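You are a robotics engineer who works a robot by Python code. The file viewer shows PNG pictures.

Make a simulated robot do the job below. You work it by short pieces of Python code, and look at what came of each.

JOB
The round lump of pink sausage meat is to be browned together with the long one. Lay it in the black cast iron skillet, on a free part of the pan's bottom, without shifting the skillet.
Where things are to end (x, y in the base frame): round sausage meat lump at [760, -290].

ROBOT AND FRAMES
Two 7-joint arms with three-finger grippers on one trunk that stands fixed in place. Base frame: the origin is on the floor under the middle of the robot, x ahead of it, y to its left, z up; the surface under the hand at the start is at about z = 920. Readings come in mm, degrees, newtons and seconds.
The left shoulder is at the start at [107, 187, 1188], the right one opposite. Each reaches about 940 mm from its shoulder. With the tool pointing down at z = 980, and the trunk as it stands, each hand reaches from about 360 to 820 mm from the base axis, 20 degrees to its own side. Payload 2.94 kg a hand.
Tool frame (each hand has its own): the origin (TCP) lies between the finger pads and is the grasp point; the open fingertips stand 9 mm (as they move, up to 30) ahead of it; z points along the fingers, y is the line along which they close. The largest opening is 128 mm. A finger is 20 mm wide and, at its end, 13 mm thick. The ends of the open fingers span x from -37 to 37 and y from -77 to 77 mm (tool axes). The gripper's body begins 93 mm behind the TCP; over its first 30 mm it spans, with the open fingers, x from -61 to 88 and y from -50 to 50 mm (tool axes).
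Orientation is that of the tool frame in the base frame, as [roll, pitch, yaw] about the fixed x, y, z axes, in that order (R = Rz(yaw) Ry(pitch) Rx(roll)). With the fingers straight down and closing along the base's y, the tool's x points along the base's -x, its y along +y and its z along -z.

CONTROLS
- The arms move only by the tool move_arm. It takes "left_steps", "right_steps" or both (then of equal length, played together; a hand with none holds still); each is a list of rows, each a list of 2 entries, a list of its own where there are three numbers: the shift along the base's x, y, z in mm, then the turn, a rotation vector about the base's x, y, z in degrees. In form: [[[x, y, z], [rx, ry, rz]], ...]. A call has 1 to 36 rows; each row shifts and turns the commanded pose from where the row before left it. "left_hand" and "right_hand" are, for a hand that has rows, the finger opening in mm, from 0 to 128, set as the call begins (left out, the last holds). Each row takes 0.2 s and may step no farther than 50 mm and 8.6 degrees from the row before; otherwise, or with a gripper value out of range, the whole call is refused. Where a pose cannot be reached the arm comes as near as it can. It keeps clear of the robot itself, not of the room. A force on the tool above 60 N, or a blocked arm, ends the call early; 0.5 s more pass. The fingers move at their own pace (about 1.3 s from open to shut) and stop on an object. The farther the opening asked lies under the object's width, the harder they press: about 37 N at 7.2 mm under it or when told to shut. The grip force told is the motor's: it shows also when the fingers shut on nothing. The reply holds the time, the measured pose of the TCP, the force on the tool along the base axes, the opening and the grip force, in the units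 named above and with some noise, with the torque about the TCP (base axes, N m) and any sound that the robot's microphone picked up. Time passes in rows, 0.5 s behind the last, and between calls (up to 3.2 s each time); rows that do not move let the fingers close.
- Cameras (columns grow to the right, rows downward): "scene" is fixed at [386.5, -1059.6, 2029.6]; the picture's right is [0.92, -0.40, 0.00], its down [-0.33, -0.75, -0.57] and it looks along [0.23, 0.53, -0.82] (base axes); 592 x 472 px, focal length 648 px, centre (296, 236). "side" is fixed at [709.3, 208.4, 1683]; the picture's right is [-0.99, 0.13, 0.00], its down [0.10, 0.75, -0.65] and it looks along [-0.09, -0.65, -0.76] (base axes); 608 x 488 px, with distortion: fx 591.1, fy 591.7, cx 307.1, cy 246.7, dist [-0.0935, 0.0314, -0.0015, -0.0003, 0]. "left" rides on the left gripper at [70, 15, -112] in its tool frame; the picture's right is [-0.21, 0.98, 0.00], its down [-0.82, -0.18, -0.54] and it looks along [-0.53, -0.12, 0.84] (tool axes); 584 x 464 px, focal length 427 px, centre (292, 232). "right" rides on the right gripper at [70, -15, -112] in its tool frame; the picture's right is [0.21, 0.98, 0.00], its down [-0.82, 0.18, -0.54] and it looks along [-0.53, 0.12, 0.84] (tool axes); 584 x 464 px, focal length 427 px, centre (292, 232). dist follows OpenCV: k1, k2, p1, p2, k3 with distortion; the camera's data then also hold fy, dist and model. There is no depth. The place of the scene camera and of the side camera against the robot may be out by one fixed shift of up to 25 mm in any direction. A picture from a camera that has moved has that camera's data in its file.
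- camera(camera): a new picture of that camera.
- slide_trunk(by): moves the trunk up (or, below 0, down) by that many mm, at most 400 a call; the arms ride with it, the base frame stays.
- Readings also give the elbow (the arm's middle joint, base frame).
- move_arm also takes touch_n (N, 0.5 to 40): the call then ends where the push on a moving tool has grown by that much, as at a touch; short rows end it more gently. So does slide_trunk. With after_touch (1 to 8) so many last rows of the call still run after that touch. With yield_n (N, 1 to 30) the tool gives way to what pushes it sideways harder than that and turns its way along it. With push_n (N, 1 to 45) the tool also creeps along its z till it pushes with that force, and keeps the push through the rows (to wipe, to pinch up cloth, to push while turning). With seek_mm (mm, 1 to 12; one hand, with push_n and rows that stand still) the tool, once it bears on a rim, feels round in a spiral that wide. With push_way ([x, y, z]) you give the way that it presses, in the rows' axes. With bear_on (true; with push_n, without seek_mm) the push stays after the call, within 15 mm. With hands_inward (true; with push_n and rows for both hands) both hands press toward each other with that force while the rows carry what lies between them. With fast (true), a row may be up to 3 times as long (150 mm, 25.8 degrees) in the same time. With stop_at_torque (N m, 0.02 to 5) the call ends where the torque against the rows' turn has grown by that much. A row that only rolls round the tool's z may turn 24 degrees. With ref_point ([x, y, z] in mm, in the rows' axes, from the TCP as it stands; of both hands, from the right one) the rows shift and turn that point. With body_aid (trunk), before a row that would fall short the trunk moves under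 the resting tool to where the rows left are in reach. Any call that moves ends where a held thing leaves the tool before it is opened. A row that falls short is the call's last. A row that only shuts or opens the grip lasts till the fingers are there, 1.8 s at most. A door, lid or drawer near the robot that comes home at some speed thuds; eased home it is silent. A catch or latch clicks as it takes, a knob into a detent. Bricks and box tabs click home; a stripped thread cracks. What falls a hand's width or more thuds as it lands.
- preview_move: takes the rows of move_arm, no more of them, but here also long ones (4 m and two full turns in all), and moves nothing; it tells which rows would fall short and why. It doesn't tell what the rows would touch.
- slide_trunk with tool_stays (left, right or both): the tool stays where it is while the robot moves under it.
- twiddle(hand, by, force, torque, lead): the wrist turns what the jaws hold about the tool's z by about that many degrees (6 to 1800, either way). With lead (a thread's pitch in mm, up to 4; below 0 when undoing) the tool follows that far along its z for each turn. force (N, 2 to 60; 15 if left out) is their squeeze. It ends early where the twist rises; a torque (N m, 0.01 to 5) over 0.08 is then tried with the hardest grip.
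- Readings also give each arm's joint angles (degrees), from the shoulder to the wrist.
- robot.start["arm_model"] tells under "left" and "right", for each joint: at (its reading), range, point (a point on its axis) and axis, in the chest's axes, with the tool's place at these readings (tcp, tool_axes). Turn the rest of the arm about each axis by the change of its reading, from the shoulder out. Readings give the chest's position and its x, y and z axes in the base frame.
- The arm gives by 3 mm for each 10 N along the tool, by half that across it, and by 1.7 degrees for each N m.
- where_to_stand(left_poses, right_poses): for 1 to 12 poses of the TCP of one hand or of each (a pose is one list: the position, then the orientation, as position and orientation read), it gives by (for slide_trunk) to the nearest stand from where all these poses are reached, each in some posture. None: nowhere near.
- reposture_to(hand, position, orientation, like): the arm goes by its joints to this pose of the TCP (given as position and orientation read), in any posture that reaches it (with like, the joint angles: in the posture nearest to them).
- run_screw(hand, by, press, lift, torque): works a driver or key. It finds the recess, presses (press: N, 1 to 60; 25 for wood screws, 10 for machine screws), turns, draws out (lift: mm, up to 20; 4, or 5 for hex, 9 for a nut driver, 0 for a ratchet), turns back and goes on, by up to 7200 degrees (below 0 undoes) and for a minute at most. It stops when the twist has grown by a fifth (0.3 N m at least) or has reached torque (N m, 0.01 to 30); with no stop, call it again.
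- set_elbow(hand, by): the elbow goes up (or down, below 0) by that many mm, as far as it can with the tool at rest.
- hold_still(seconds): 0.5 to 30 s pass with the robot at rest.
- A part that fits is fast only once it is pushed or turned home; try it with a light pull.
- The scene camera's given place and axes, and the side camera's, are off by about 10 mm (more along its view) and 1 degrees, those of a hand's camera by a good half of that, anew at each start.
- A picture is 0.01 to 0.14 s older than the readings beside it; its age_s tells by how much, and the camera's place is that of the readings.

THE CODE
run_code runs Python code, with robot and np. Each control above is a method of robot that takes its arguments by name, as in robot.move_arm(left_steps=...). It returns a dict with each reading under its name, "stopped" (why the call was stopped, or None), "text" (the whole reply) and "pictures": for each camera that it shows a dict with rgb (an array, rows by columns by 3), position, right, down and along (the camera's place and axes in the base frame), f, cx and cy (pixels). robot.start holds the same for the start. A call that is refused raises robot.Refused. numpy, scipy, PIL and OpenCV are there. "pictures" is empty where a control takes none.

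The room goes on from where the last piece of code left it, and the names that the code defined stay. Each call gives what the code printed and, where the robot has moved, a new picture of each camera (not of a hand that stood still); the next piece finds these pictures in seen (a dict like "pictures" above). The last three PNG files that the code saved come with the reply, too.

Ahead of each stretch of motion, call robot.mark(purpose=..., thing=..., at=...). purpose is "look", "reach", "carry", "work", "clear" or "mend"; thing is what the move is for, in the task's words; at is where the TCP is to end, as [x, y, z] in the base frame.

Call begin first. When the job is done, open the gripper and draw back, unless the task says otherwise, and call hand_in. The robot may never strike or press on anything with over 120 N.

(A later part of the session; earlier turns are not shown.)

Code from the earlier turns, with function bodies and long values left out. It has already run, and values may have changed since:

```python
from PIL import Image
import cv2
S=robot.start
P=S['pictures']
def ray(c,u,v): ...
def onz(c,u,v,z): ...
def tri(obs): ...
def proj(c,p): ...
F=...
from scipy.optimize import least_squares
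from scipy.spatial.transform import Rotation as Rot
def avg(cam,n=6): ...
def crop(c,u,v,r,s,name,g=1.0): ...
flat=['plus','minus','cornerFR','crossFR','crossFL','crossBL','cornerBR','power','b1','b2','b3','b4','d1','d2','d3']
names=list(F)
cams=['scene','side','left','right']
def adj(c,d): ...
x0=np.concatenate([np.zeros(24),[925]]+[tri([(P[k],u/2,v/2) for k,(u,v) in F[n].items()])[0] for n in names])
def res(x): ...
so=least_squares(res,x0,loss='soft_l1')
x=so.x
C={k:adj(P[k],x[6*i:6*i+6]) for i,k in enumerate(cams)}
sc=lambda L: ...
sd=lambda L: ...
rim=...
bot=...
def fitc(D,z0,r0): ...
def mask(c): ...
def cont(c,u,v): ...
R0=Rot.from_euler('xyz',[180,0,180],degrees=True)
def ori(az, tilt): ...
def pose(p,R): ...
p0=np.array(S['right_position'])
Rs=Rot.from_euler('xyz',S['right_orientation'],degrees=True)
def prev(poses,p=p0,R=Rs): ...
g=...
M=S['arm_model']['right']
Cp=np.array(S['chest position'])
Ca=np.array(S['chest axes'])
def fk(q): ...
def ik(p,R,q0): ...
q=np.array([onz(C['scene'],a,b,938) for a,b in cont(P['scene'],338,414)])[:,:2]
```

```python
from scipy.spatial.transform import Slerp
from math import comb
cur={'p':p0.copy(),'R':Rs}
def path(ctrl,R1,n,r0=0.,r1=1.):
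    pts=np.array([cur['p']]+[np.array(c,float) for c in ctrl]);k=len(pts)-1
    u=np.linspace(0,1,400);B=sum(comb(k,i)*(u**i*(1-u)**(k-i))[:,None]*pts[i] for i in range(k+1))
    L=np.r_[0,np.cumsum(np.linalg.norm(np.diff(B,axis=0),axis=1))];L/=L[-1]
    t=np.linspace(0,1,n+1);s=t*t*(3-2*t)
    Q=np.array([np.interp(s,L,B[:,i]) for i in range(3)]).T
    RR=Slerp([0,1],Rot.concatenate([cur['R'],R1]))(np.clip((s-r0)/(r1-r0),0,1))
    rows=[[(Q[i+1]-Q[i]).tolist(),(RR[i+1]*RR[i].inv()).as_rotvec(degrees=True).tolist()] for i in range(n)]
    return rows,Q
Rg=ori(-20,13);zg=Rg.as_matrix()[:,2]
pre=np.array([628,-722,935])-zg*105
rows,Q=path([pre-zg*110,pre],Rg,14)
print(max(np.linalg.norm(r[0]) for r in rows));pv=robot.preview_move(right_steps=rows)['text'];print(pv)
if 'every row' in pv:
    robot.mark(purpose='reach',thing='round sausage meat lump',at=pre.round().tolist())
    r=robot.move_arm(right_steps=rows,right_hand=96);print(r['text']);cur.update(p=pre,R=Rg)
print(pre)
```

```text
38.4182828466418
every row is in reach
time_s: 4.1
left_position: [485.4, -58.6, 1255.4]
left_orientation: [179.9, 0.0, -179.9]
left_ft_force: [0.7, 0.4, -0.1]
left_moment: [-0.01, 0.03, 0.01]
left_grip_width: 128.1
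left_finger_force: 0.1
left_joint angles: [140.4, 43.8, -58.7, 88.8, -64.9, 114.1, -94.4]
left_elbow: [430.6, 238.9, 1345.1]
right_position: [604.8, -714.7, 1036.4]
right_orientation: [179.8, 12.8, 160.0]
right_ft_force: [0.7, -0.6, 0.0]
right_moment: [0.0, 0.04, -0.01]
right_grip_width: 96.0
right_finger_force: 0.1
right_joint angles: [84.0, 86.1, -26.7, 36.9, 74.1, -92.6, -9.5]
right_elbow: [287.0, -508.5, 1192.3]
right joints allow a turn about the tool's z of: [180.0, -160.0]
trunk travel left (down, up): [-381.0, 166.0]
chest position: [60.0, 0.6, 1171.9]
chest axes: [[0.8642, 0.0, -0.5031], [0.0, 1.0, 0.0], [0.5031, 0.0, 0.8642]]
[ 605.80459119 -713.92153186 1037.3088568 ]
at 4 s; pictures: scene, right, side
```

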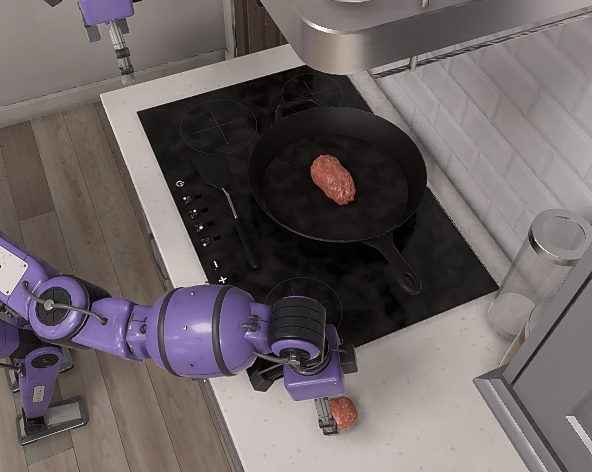

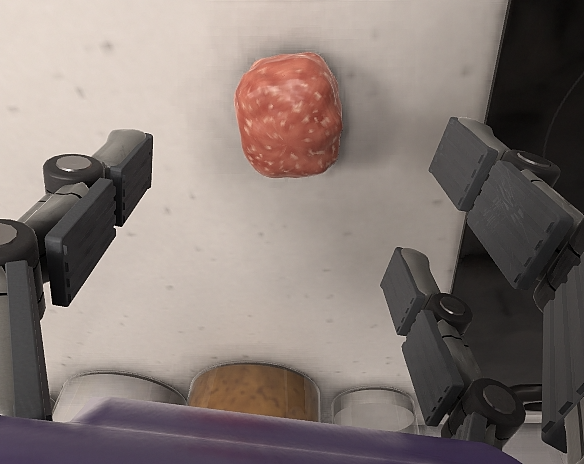

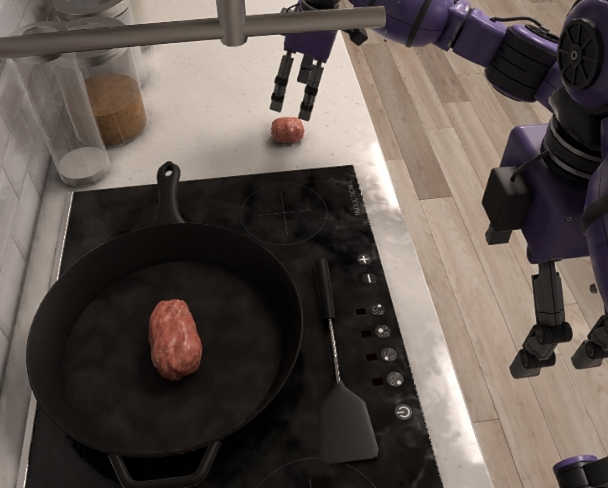

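```python
P1=dict(seen);r1=r
c=P1['right'];Image.fromarray(c['rgb']).resize((1168,928),Image.LANCZOS).save('a.png')
crop(P1['side'],295,95,55,9,'b.png',.7);crop(P1['scene'],330,405,45,10,'c.png',.8)
k=cont(c,290,115);print(k.min(0),k.max(0));m=cv2.moments(k.astype(np.float32));uc,vc=m['m10']/m['m00'],m['m01']/m['m00'];print(uc,vc)
for z in(930,935,940,945):print(z,onz(c,uc,vc,z).round(1))
print(tri([(c,uc,vc),(C['scene'],338,414),(C['side'],287.5,130)]))
print(tri([(c,uc,vc),(P['scene'],338,414),(P['side'],287.5,130)]))
for z in (920,925,930):print(z,[onz(c,u,v,z).round(1) for u,v in[(509,0),(487,115),(453,285)]],[onz(P['right'],u/2,v/2,z).round(1) for u,v in[(223,195),(230,790)]])
```

```text
[235.5  53.5] [342.5 177.5]
289.5466130884041 116.15415996938384
930 [ 626.4 -723.2  930. ]
935 [ 623.5 -722.6  935. ]
940 [ 620.7 -721.9  940. ]
945 [ 617.8 -721.3  945. ]
(array([ 627.5, -722.5,  934.1]), [3.0, 2.4, 1.0])
(array([ 617.6, -727.3,  940.7]), [6.0, 10.6, 8.2])
920 [array([ 585.6, -619.5,  920. ]), array([ 642.9, -618.7,  920. ]), array([ 791.8, -617.8,  920. ])] [array([ 517.3, -615.7,  920. ]), array([ 961.8, -614.7,  920. ])]
925 [array([ 583.9, -621.3,  925. ]), array([ 639.8, -620.6,  925. ]), array([ 785.2, -619.6,  925. ])] [array([ 515.5, -614. ,  925. ]), array([ 954.5, -612.9,  925. ])]
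930 [array([ 582.1, -623.2,  930. ]), array([ 636.7, -622.4,  930. ]), array([ 778.6, -621.5,  930. ])] [array([ 513.7, -612.2,  930. ]), array([ 947.1, -611.2,  930. ])]
at 4 s; pictures: a.png, b.png, c.png
```

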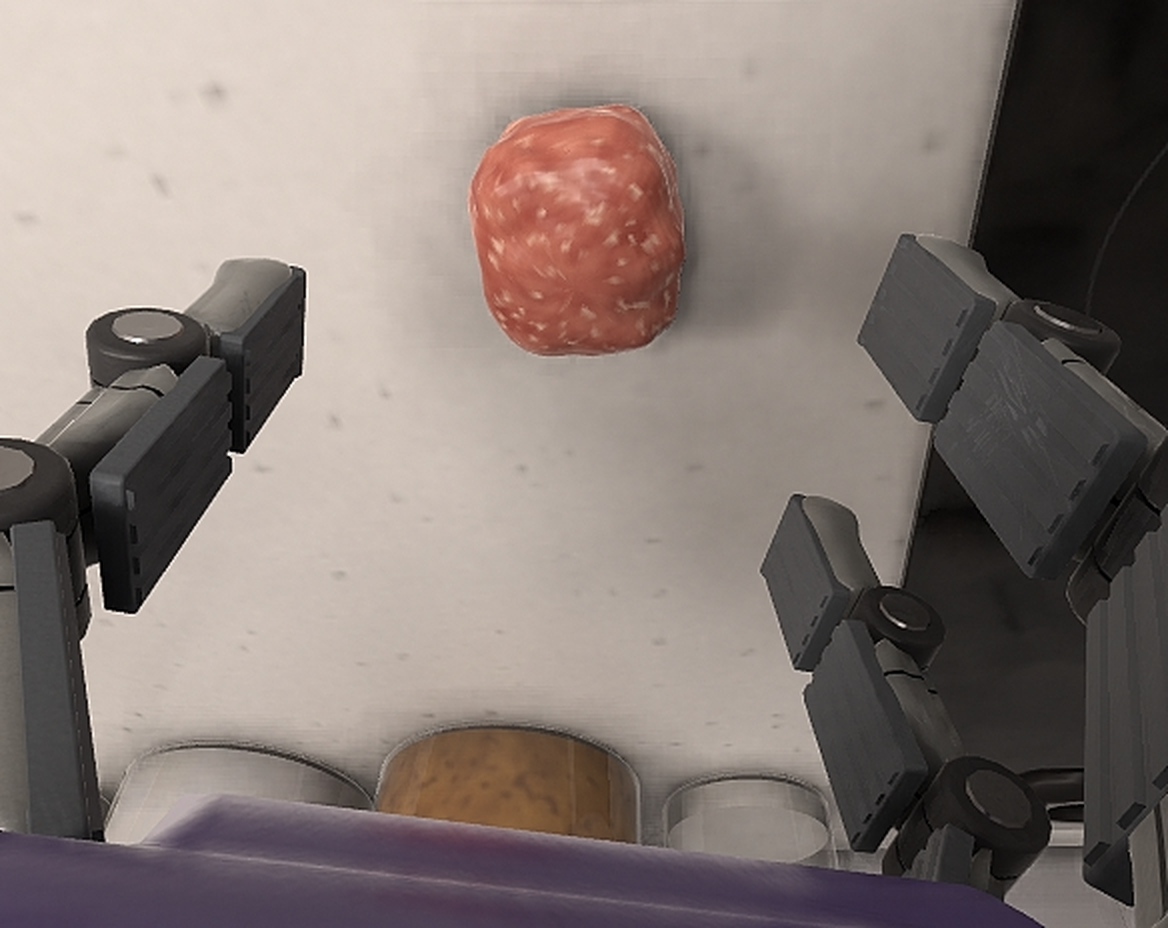

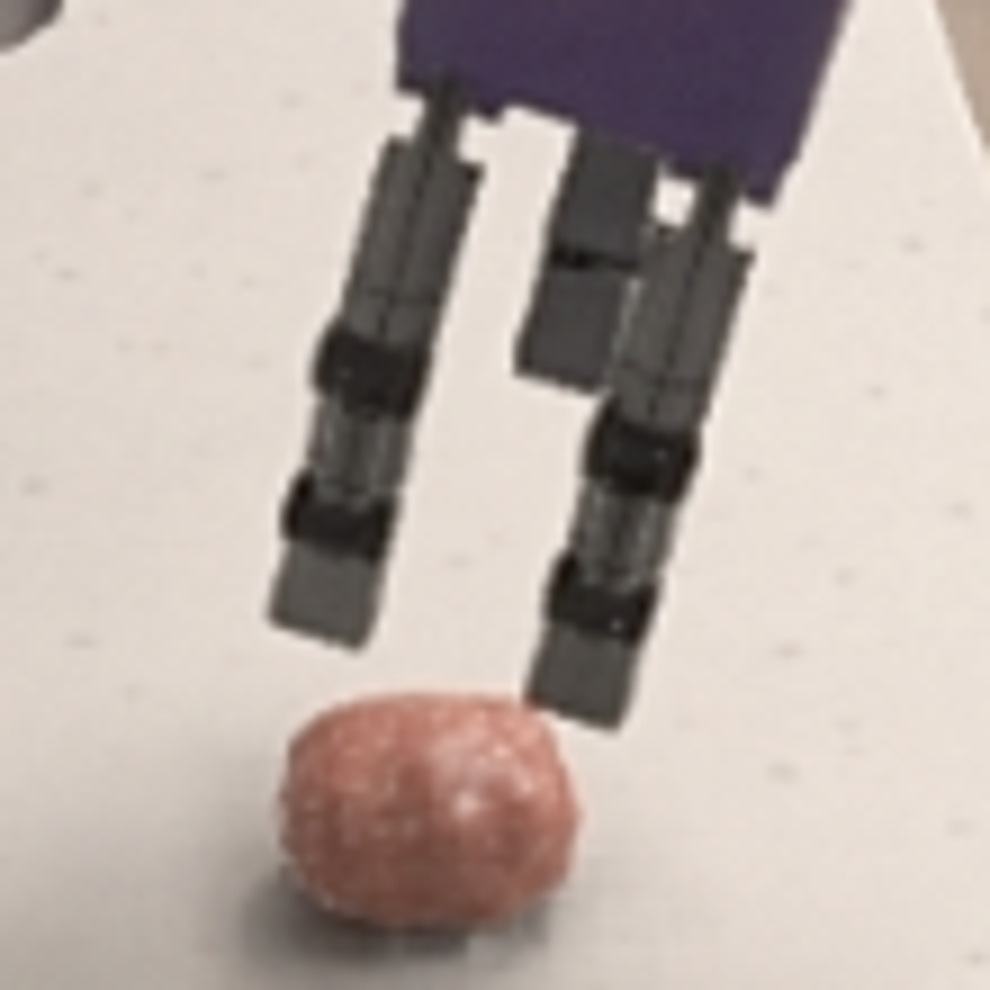

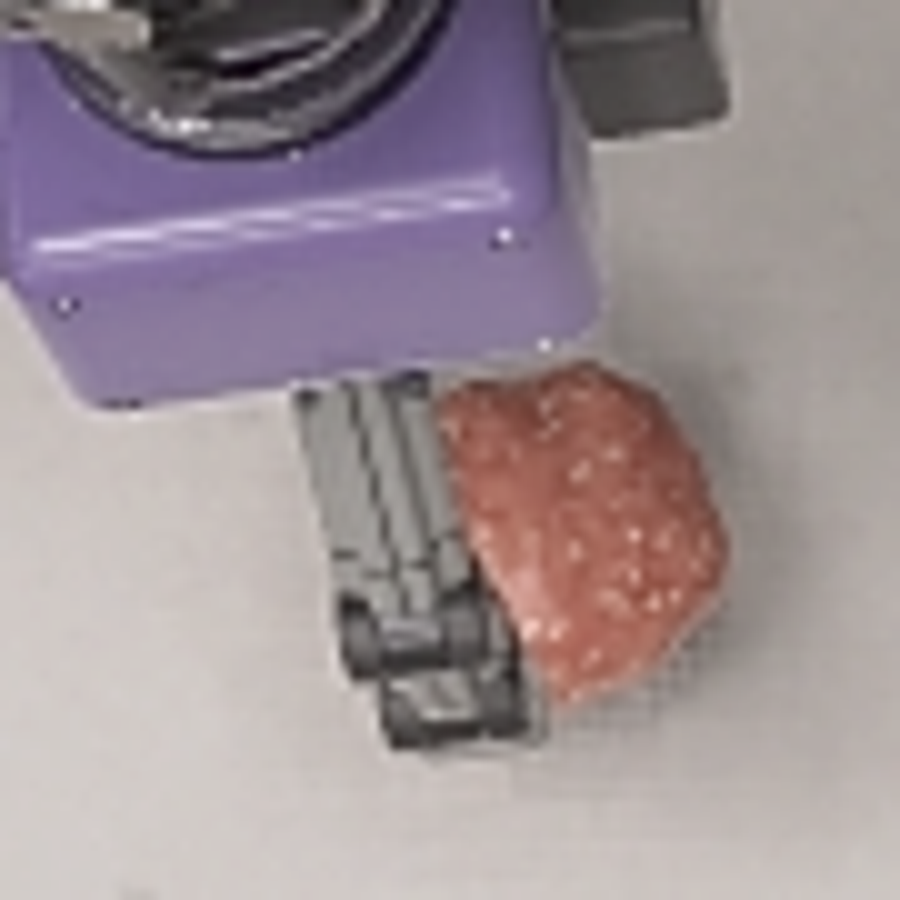

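```python
def tool(r): return np.array(r['right_position']),Rot.from_euler('xyz',r['right_orientation'],degrees=True).as_matrix()
def adjT(c,r,d):
    p,R=tool(r);return adj(c,np.r_[R@d[:3],R@d[3:6]])
tips0=[(10,-1,177,277),(-10,-1,181,392),(37,1,1027,283),(17,1,970,388),(-17,1,892,550),(-37,1,849,625)]
tips1=[(10,-1,305,268),(-10,-1,303,372),(37,1,902,235),(17,1,858,338),(-17,1,795,494),(-37,1,761,568)]
sdt=[(-27,240+315/9,40+636/9),(27,240+571/9,40+717/9)]
N=25+3*len(names)
def cams2(x):
    C={k:adj(P[k],x[6*i:6*i+6]) for i,k in enumerate(cams[:3])}
    C['right']=adjT(P['right'],S,x[18:24]);C['right1']=adjT(P1['right'],r1,x[18:24]);return C
def res2(x):
    C=cams2(x);r=[]
    for i,k in enumerate(cams):
        s=(13,0.7) if i<2 else (3.5,0.4)
        r+=list(x[6*i:6*i+3]/s[0])+list(x[6*i+3:6*i+6]/s[1])
    r.append((x[24]-924)/8)
    for j,n in enumerate(names):
        p=x[25+3*j:28+3*j]
        for k,(u,v) in F[n].items(): r+=list((proj(C[k],p)-[u/2,v/2])/(1.5 if n in('long','round') else .6))
        if n in flat:r.append((p[2]-x[24])/.5)
        if n=='round':r+=list((proj(C['right1'],p)-[uc,vc])/3)
    a=x[25+3*names.index('cornerFR'):][:3];b=x[25+3*names.index('cornerBR'):][:3]
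    for k,u,v in[('right1',509,0),('right1',487,115),('right1',453,285),('right',115,395)]:
        q=onz(C[k],u,v,x[24]);r.append((q[1]-np.interp(q[0],[a[0],b[0]],[a[1],b[1]]))/1.5)
    for k,rr,T,w,z in(('right',S,tips0,64,x[N]),('right1',r1,tips1,48,x[N+1])):
        p,R=tool(rr)
        for xx,s,u,v in T:r+=list((proj(C[k],p+R@[xx,s*w,z])-[u/2,v/2])/2)
    r.append(x[N]-9)
    p,R=tool(r1)
    for xx,u,v in sdt:r+=list((proj(C['side'],p+R@[xx,59,x[N+1]-1])-[u,v])/1)
    r+=list((proj(C['side'],p+R@[0,-48,x[N+1]])-[240+558/9,40+383/9])/.8)
    return np.array(r)
so=least_squares(res2,np.r_[x[:N],9,20],loss='soft_l1');x2=so.x;C2=cams2(x2)
print(so.cost,x2[:24].reshape(4,6).round(1),'hob',x2[24],'tips',x2[N:])
for n in('round','long','cornerFR','cornerBR','hole'):print(n,x2[25+3*names.index(n):][:3].round(1))
C=C2;print('rim',fitc(rim,1000,170));print('bottom',fitc(bot,935,140))
# superellipsoid fit of the lump's outlines
obs=[(C2['right1'],cont(P1['right'],290,115)),(C2['scene'],cont(P['scene'],338,414)),(C2['side'],cont(P['side'],287,130))]
th,ph=np.meshgrid(np.linspace(0,2*np.pi,120),np.linspace(-np.pi/2,np.pi/2,60));U=np.c_[(np.cos(ph)*np.cos(th)).ravel(),(np.cos(ph)*np.sin(th)).ravel(),np.sin(ph).ravel()]
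D=np.array([[np.cos(a),np.sin(a)] for a in np.linspace(0,2*np.pi,24,endpoint=False)])
def shape(q):
    V=U/((np.abs(U)**q[7]).sum(1)**(1/q[7]))[:,None]*q[3:6];return Rot.from_euler('z',q[6],degrees=True).apply(V)+q[:3]
def rs(q):
    V=shape(q);return np.concatenate([(D@proj(c,V)).max(1)-(k@D.T).max(0)-.4 for c,k in obs])
s=least_squares(rs,[626,-722,937,32,27,19,0,2.5]);print(s.x.round(1),np.abs(s.fun).mean());lump=s.x
```

```text
26.606471162805924 [[-11.7  10.9  -5.9  -0.1  -1.5  -0.7]
 [ 10.9   9.7  -9.7   0.   -0.2  -0.5]
 [  6.4   2.2  -6.    0.5  -0.2   0.3]
 [ -0.5   1.4  -3.   -0.1   0.4   0.3]] hob 919.6485281495877 tips [ 8.86563877 26.06787852]
round [ 628.4 -722.   928.9]
long [ 847.7 -251.7  948.7]
cornerFR [ 515.6 -615.7  919.3]
cornerBR [1042.7 -616.   919.6]
hole [ 852.7 -561.8  991.1]
rim (array([ 854.1, -255.2,  983.6,  190.4]), np.float64(3.0))
bottom (array([ 854.1, -255.4,  924.4,  160.6]), np.float64(2.8))
[ 6.291e+02 -7.218e+02  9.298e+02  3.220e+01  2.760e+01  2.190e+01
 -9.000e-01  2.900e+00] 0.5468442674205026
at 4 s; pictures: none, as the robot has not moved
```

```python
Rg=ori(-8,14);zg=Rg.as_matrix()[:,2]
gp=np.array([627,-722,934])-zg*29
rows,Q=path([gp-zg*35,gp],Rg,8,0,.7)
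pv=robot.preview_move(right_steps=rows)['text'];print(pv,gp)
if 'every row' in pv:
    robot.mark(purpose='reach',thing='round sausage meat lump',at=gp.round().tolist())
    r=robot.move_arm(right_steps=rows,right_hand=84);print(r['text']);cur.update(p=gp,R=Rg)
```

```text
every row is in reach [ 620.05254168 -721.02359841  962.13857606]
time_s: 6.2
left_position: [485.2, -58.6, 1255.5]
left_orientation: [179.9, 0.0, -179.9]
left_ft_force: [0.1, 0.6, 0.0]
left_moment: [0.03, -0.03, 0.0]
left_grip_width: 128.1
left_finger_force: 0.2
left_joint angles: [140.4, 43.7, -58.7, 88.8, -64.9, 114.1, -94.4]
left_elbow: [430.6, 238.9, 1345.1]
right_position: [620.0, -721.9, 962.1]
right_orientation: [179.7, 14.0, 171.9]
right_ft_force: [-0.9, -1.1, 0.7]
right_moment: [0.04, -0.03, 0.04]
right_grip_width: 83.8
right_finger_force: 0.1
right_joint angles: [82.0, 80.2, -25.7, 27.0, 74.9, -85.2, -27.4]
right_elbow: [311.2, -496.9, 1162.6]
right joints allow a turn about the tool's z of: [200.0, -140.0]
trunk travel left (down, up): [-381.0, 166.0]
chest position: [59.9, 0.6, 1171.9]
chest axes: [[0.8643, 0.0, -0.503], [0.0, 1.0, 0.0], [0.503, 0.0, 0.8643]]
at 6 s; pictures: scene, right, side
```

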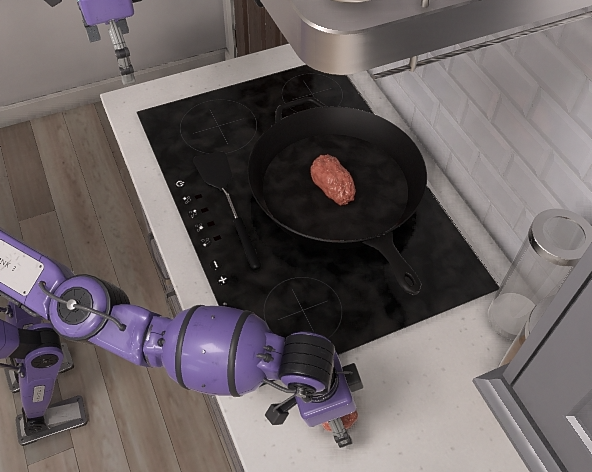

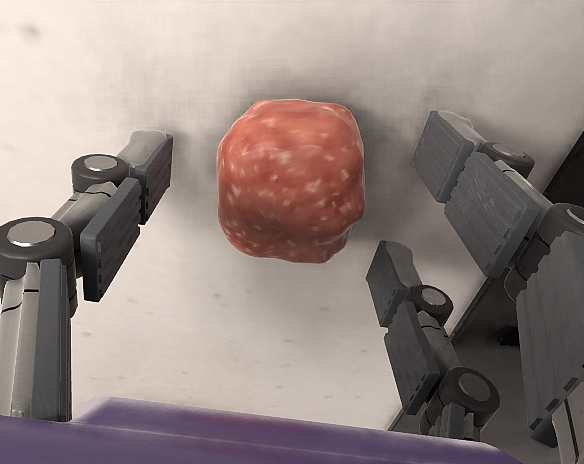

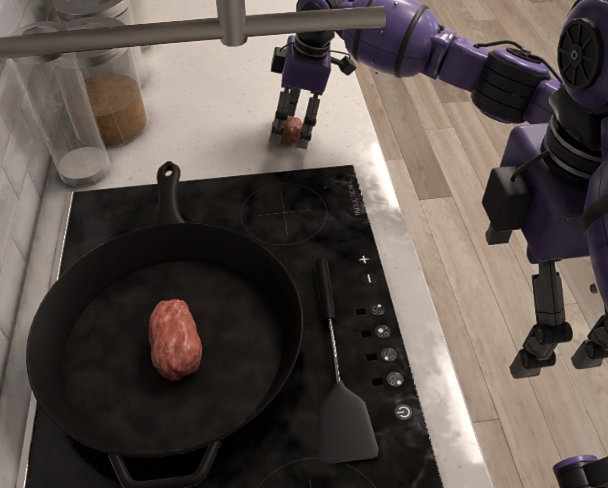

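```python
P2=dict(seen);r2=r
c2=adjT(P2['right'],r2,x2[18:24])
Image.fromarray(c2['rgb']).resize((1168,928),Image.LANCZOS).save('a.png');crop(P2['side'],305,100,60,8,'b.png',.7)
obs=obs[:3]+[(c2,cont(c2,290,180))]
s=least_squares(rs,lump);print(s.x.round(1).tolist(),np.abs(s.fun).mean());lump=s.x
p,R=tool(r2);print('in tool',R.T@(lump[:3]-p))
print('speck',tri([(C2['right1'],107,46),(c2,31,31)]))
for xx,sg,u,v in[(10,-1,173,135),(-10,-1,170,186),(37,1,431,111),(17,1,411,163),(-17,1,380,240),(-37,1,365,277)]:
    o,d=ray(c2,u,v);o=R.T@(o-p);d=R.T@d;print(xx,(o+d*(xx-o[0])/d[0]).round(1))
```

```text
[628.5, -721.6, 933.4, 31.0, 27.2, 23.7, -0.2, 2.8] 1.4547880650856257
in tool [-1.17027625  1.31163264 29.9161704 ]
speck (array([ 578.6, -800.7,  934.4]), [0.6, 0.6])
10 [ 10.  -42.9  26. ]
-10 [-10.  -42.8  26.4]
37 [37.  39.2 22.7]
17 [17.  40.8 26.8]
-17 [-17.   40.6  27.1]
-37 [-37.   40.7  28.1]
at 6 s; pictures: a.png, b.png
```

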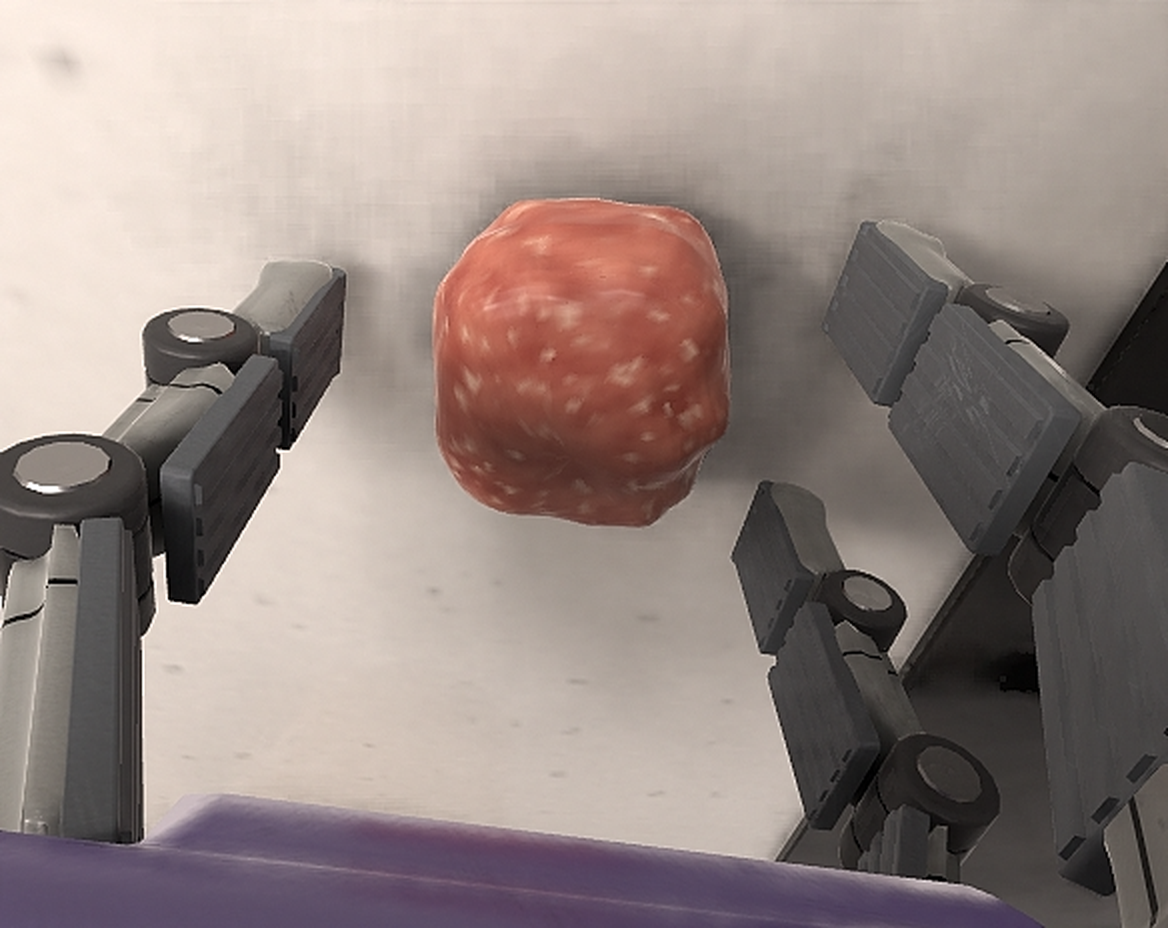

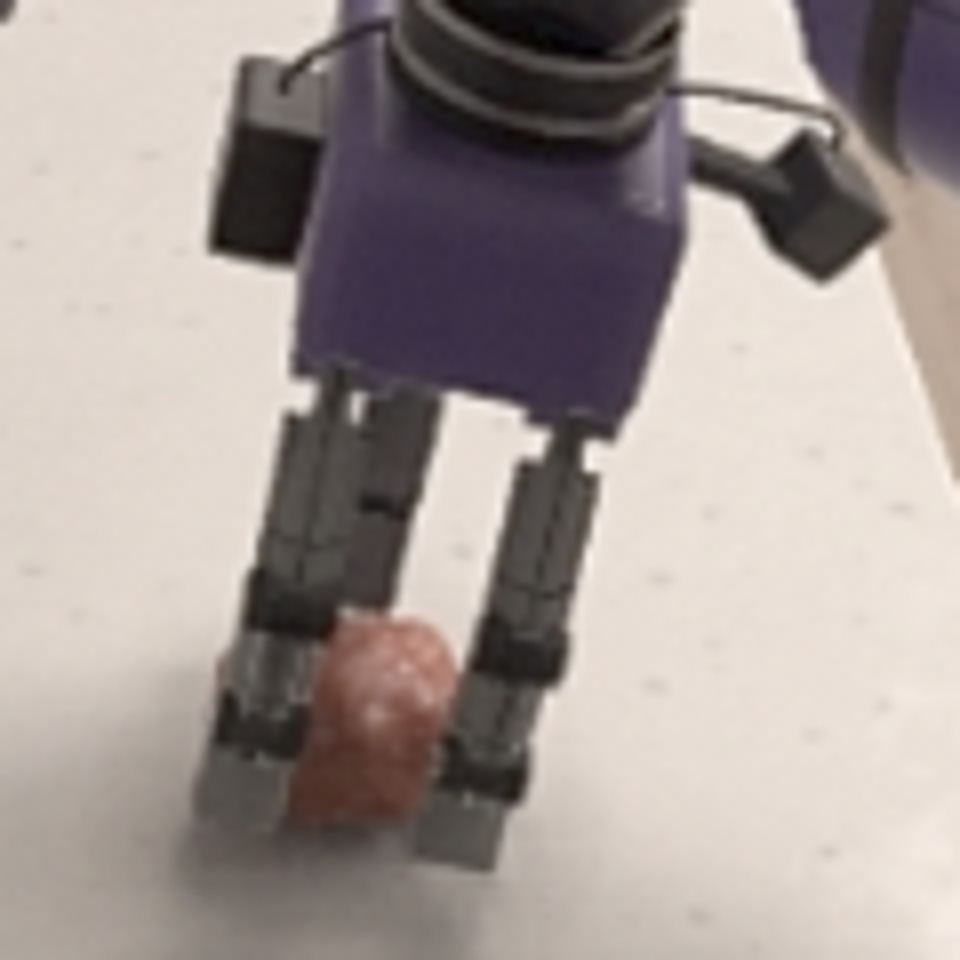

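```python
def ortho(c,z,xr=(540,900),yr=(-880,-590),s=2):
    X,Y=np.meshgrid(np.arange(*xr,1/s),np.arange(*yr,1/s),indexing='ij')
    uv=proj(c,np.c_[X.ravel(),Y.ravel(),np.full(X.size,z)]).astype(np.float32)-.5
    return cv2.remap(c['rgb'],uv[0].reshape(X.shape),uv[1].reshape(X.shape),cv2.INTER_LINEAR)
def hp(im):
    g=im.astype(np.float32).mean(2);return np.clip(128+900*(cv2.GaussianBlur(g,(0,0),1.5)/(cv2.GaussianBlur(g,(0,0),8)+1)-1),0,255).astype(np.uint8)
a=hp(ortho(C2['right1'],920));b=hp(ortho(c2,920))
Image.fromarray(np.hstack([np.dstack([a,b,b]),ortho(C2['right1'],920)])).save('a.png')
print({k:v for k,v in P1['right'].items() if k!='rgb'},{k:v for k,v in P2['right'].items() if k!='rgb'})
```

```text
{'position': array([ 512.1, -697.1, 1130.8]), 'right': array([ 0.1346,  0.9899, -0.0458]), 'down': array([ 0.7011, -0.0625,  0.7103]), 'along': array([ 0.7002, -0.1278, -0.7024]), 'f': 427.0, 'cx': 292.0, 'cy': 232.0, 'age_s': 0.03} {'position': array([ 525.3, -724.4, 1054.5]), 'right': array([-0.07  ,  0.9964, -0.048 ]), 'down': array([0.6839, 0.083 , 0.7249]), 'along': array([ 0.7262,  0.0179, -0.6872]), 'f': 427.0, 'cx': 292.0, 'cy': 232.0, 'age_s': 0.022}
at 6 s; pictures: a.png
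```

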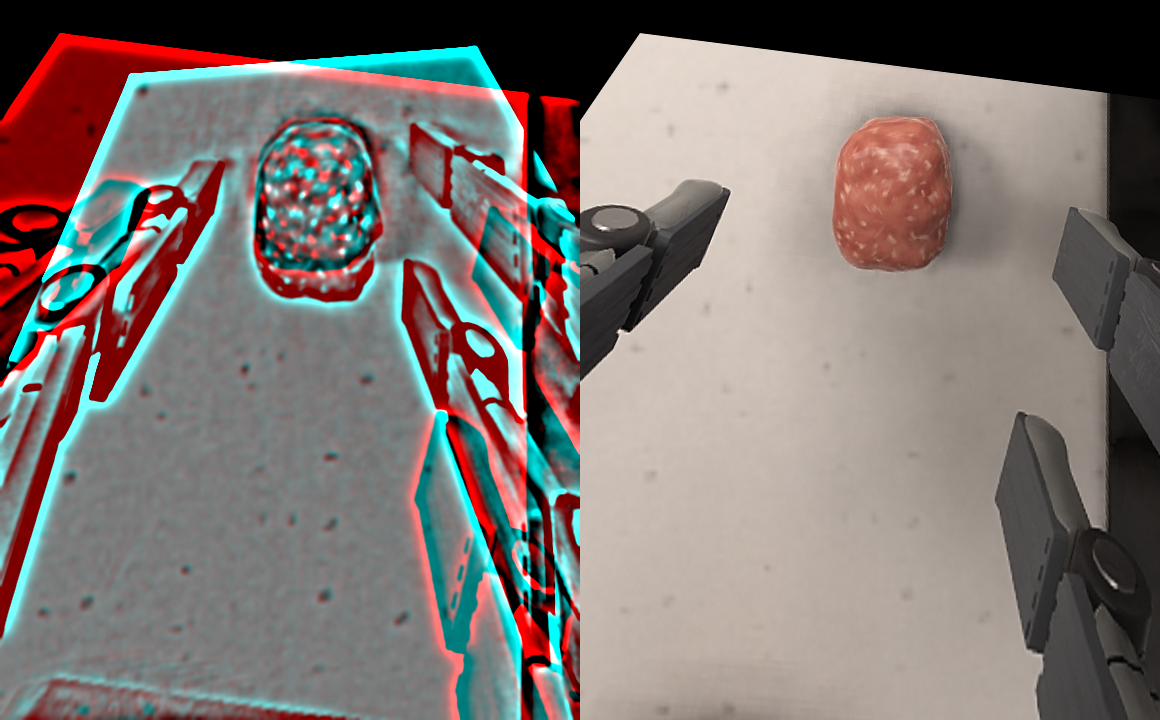

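```python
Z=[[0,0,0],[0,0,0]]
def show(r):print({k:r[k] for k in('stopped','time_s','right_position','right_orientation','right_ft_force','right_moment','right_grip_width','right_finger_force')},[l for l in r['text'].split('\n') if 'sound' in l.lower() or 'hear' in l.lower()])
robot.mark(purpose='reach',thing='round sausage meat lump',at=gp.round().tolist())
r=robot.move_arm(right_steps=[Z],right_hand=48);show(r)
```

```text
{'stopped': None, 'time_s': 7.3, 'right_position': [620.4, -721.7, 961.7], 'right_orientation': [179.7, 14.0, 171.9], 'right_ft_force': [0.8, 0.7, 0.6], 'right_moment': [0.01, 0.0, 0.01], 'right_grip_width': 48.0, 'right_finger_force': 0.4} []
at 7 s; pictures: scene, right, side
```

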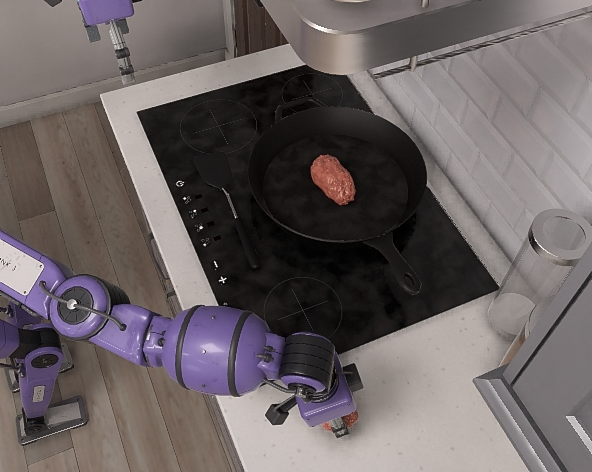

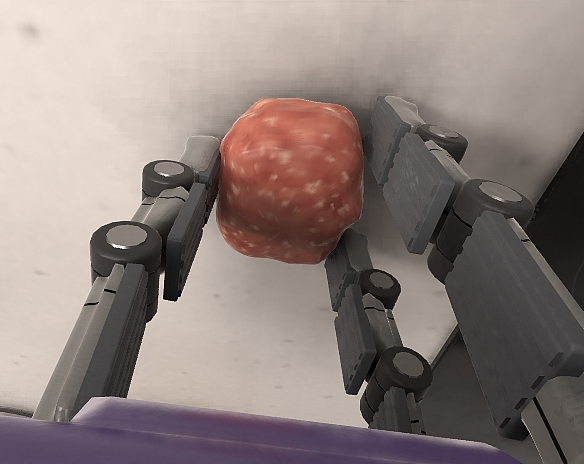

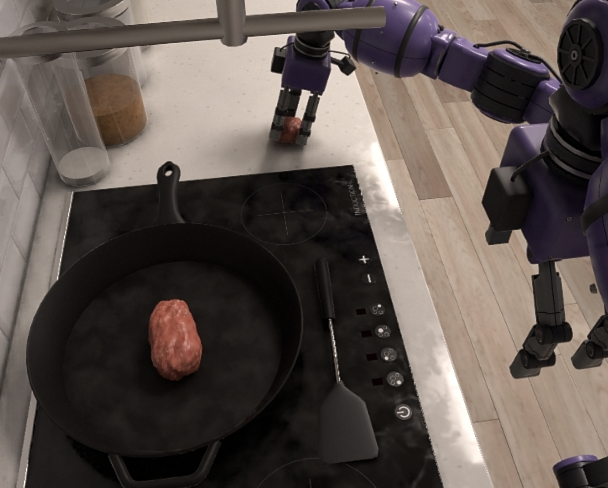

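```python
r=robot.move_arm(right_steps=[Z],right_hand=41);show(r)
```

```text
{'stopped': None, 'time_s': 7.9, 'right_position': [620.3, -721.7, 962.0], 'right_orientation': [179.7, 14.0, 171.9], 'right_ft_force': [-0.1, -0.4, 0.3], 'right_moment': [0.02, 0.0, -0.01], 'right_grip_width': 39.2, 'right_finger_force': 3.6} []
at 8 s; pictures: scene, right, side
```

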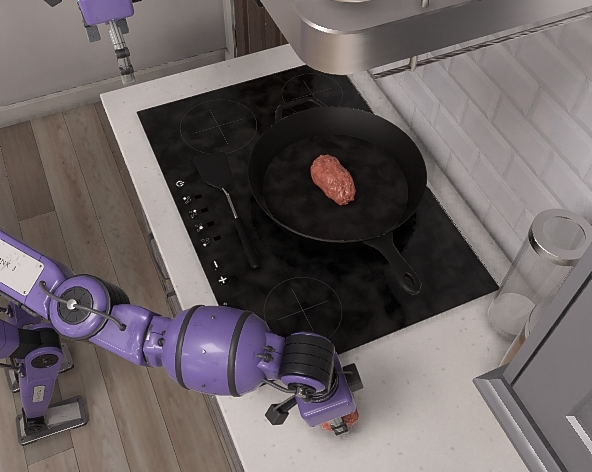

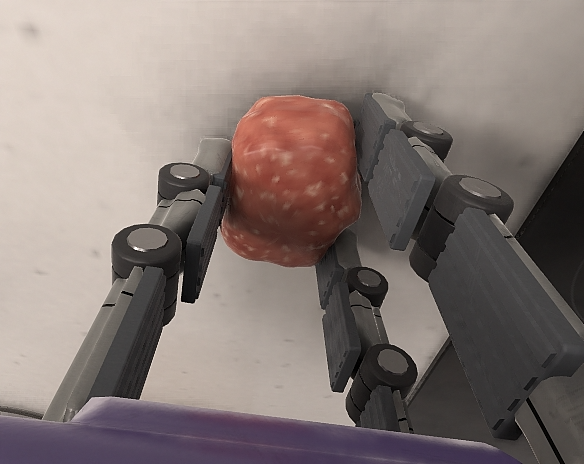

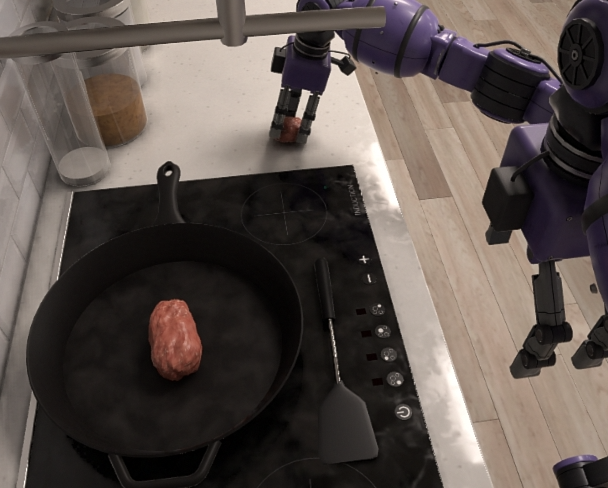

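```python
q=robot.camera(camera='right');print(q['text']);c3=q['pictures']['right']
crop(c3,292,190,130,4,'a.png',.8);crop(seen['side'],290,122,35,12,'b.png',.7)
```

```text
taken
at 8 s; pictures: a.png, b.png
```

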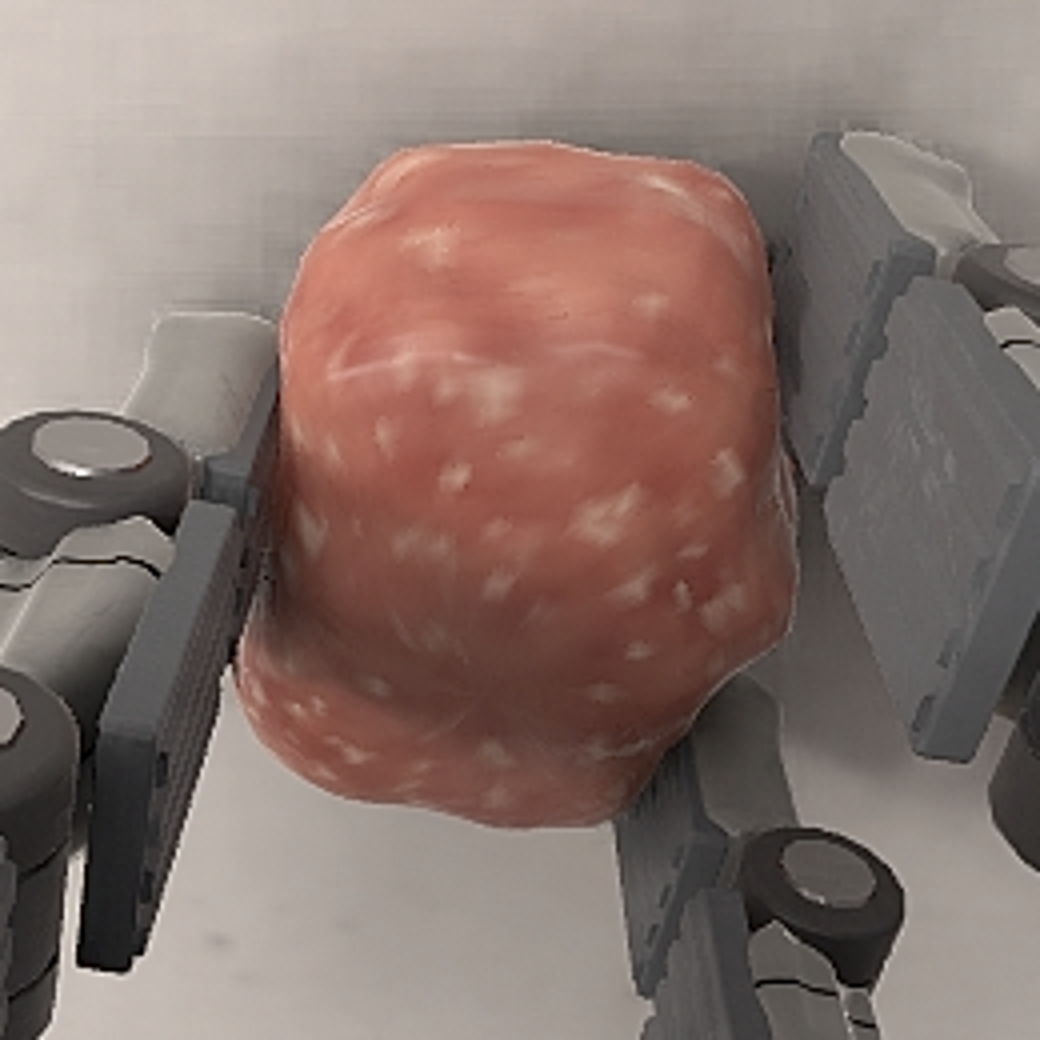

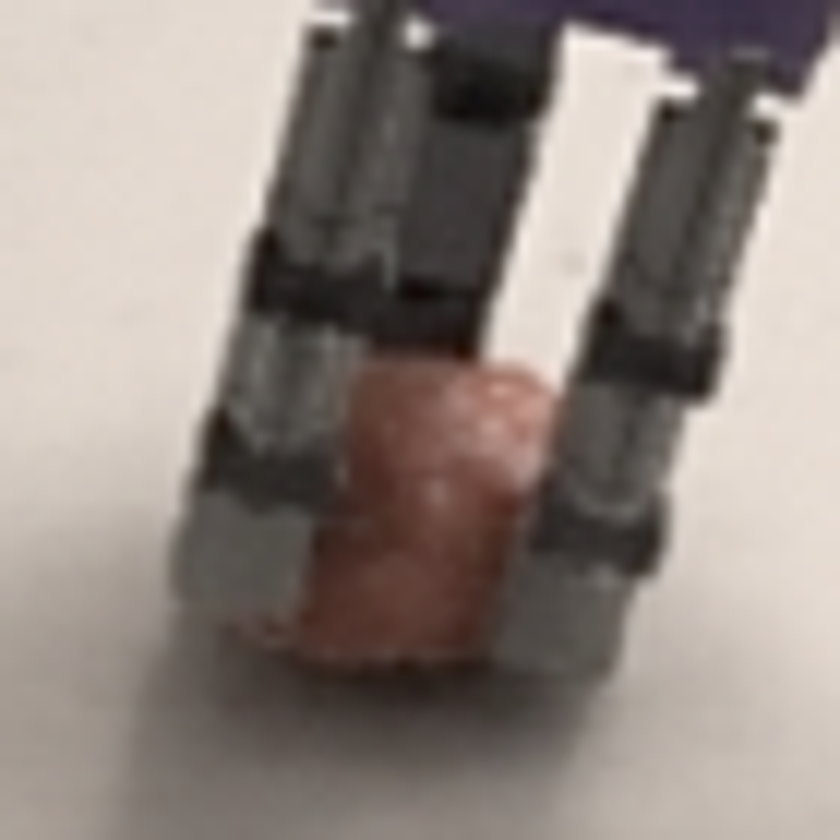

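```python
up=np.array([614,-706,1008.])
rows,Q=path([gp-zg*25,up],Rg,6)
pv=robot.preview_move(right_steps=rows)['text'];print(pv)
if 'every row' in pv:
    robot.mark(purpose='carry',thing='round sausage meat lump',at=[753,-291,967])
    r=robot.move_arm(right_steps=rows);show(r);cur.update(p=up)
```

```text
every row is in reach
{'stopped': None, 'time_s': 9.6, 'right_position': [614.3, -705.7, 1007.5], 'right_orientation': [179.8, 14.0, 172.1], 'right_ft_force': [0.4, 0.4, -1.1], 'right_moment': [-0.01, 0.01, 0.02], 'right_grip_width': 38.9, 'right_finger_force': 2.6} []
at 10 s; pictures: scene, right, side
```

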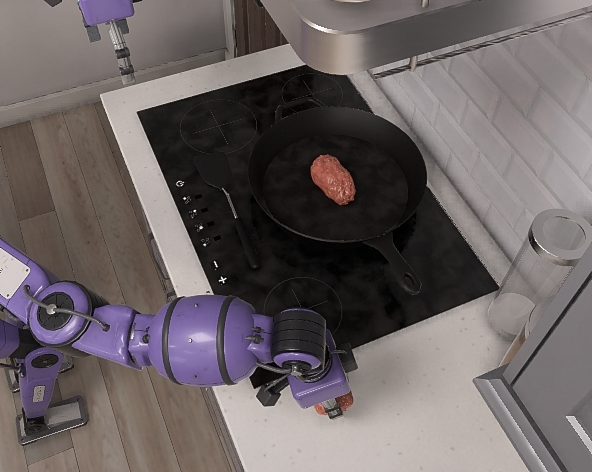

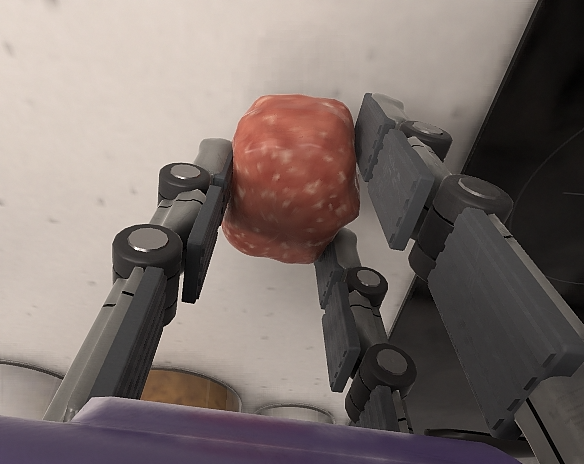

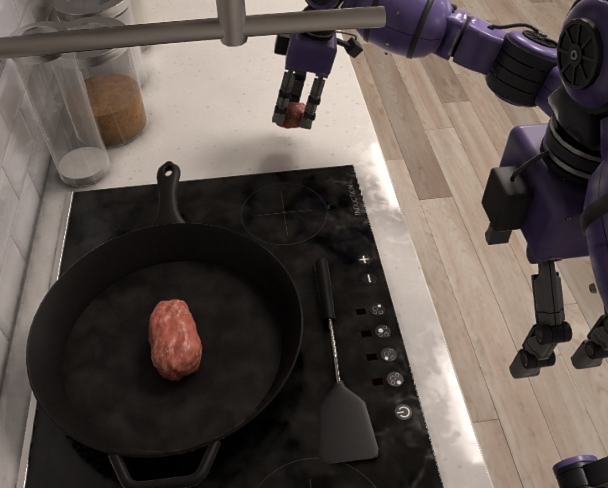

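```python
Rp=ori(4,14);zp=Rp.as_matrix()[:,2]
place=np.array([760,-290,943.])-zp*25
above=place-zp*62
rows,Q=path([[625,-650,1085],[715,-330,1115],above-zp*55,above],Rp,17)
print(np.c_[Q,np.linalg.norm(Q[:,:2]-[852,-255],axis=1)].round(),max(np.linalg.norm(a[0]) for a in rows))
pv=robot.preview_move(right_steps=rows)['text'];print(pv)
rad=np.linalg.norm(Q[:,:2]-[852,-255],axis=1)
if 'every row' in pv and Q[(rad>140)&(rad<250),2].min()>1050:
    r=robot.move_arm(right_steps=rows);show(r);cur.update(p=above,R=Rp)
```

```text
[[ 614. -706. 1008.  510.]
 [ 615. -703. 1012.  507.]
 [ 617. -693. 1021.  498.]
 [ 621. -676. 1032.  480.]
 [ 627. -652. 1044.  456.]
 [ 635. -622. 1055.  427.]
 [ 644. -588. 1065.  393.]
 [ 654. -550. 1073.  355.]
 [ 665. -511. 1080.  317.]
 [ 676. -471. 1084.  278.]
 [ 688. -431. 1087.  240.]
 [ 699. -392. 1086.  206.]
 [ 710. -357. 1083.  175.]
 [ 719. -327. 1075.  151.]
 [ 728. -305. 1062.  134.]
 [ 734. -294. 1045.  124.]
 [ 738. -292. 1032.  120.]
 [ 739. -291. 1027.  119.]] 42.12235013587426
every row is in reach
{'stopped': None, 'time_s': 13.8, 'right_position': [739.0, -291.3, 1027.2], 'right_orientation': [-180.0, 13.8, -175.9], 'right_ft_force': [-0.7, -0.1, -0.4], 'right_moment': [0.02, 0.03, -0.05], 'right_grip_width': 38.9, 'right_finger_force': 2.8} []
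at 14 s; pictures: scene, right, side
```

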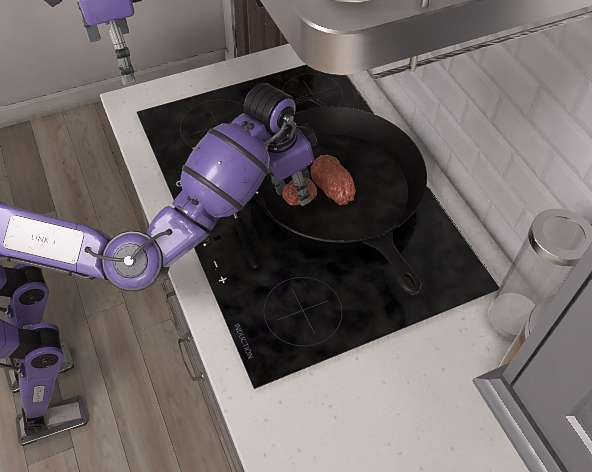

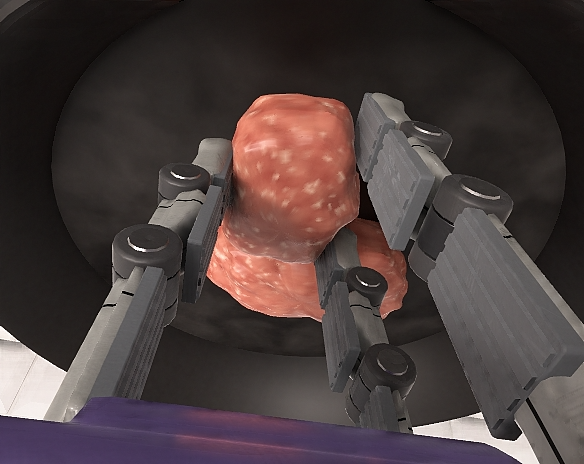

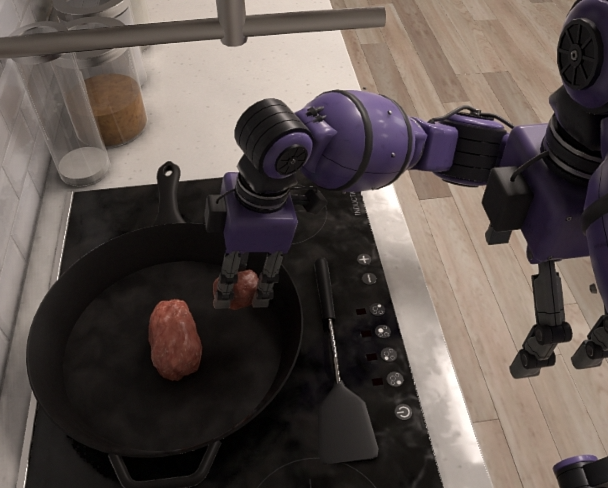

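```python
P4=dict(seen);r4=r;c4=adjT(P4['right'],r4,x2[18:24]);C['r4']=c4
Image.fromarray(((c4['rgb']/255.)**.55*255).astype(np.uint8)).resize((1168,928),Image.LANCZOS).save('a.png')
b4=[(52,165),(66,103),(110,48),(165,13),(62,222),(95,272),(250,350),(300,355),(566,170),(548,100),(500,44),(450,12),(553,230)]
for z in(920,925,930,935):
    q=np.array([onz(c4,u,v,z)[:2] for u,v in b4]);s=least_squares(lambda a:np.linalg.norm(q-a[:2],axis=1)-a[2],[850,-255,160]);print(z,s.x.round(1),np.abs(s.fun).max().round(1))
print(fitc(dict(bot,r4=b4),928,160))
p,R=tool(r4)
for nm,pt in(('lump',[-2,0,26]),('far',[-27,30,29]),('near',[27,30,29])):print(nm,proj(C['side'],p+R@pt).round(1),proj(C['scene'],p+R@pt).round(1),proj(c4,p+R@pt).round(1))
crop(P4['side'],240,285,45,10,'b.png',.6);crop(P4['scene'],305,190,35,10,'c.png',.6)
```

```text
920 [ 857.4 -253.6  164.4] 2.6
925 [ 852.2 -255.   160.4] 2.5
930 [ 847.  -256.4  156.3] 2.4
935 [ 841.8 -257.8  152.3] 2.4
(array([ 853.8, -255.1,  923.9,  161.1]), np.float64(2.5))
lump [239.2 286.9] [298.8 190.4] [284.3 190.6]
far [224.  305.8] [302.6 175.2] [343.2 253.7]
near [262.2 304.6] [280.  188.1] [385.4 129.8]
at 14 s; pictures: a.png, b.png, c.png
```

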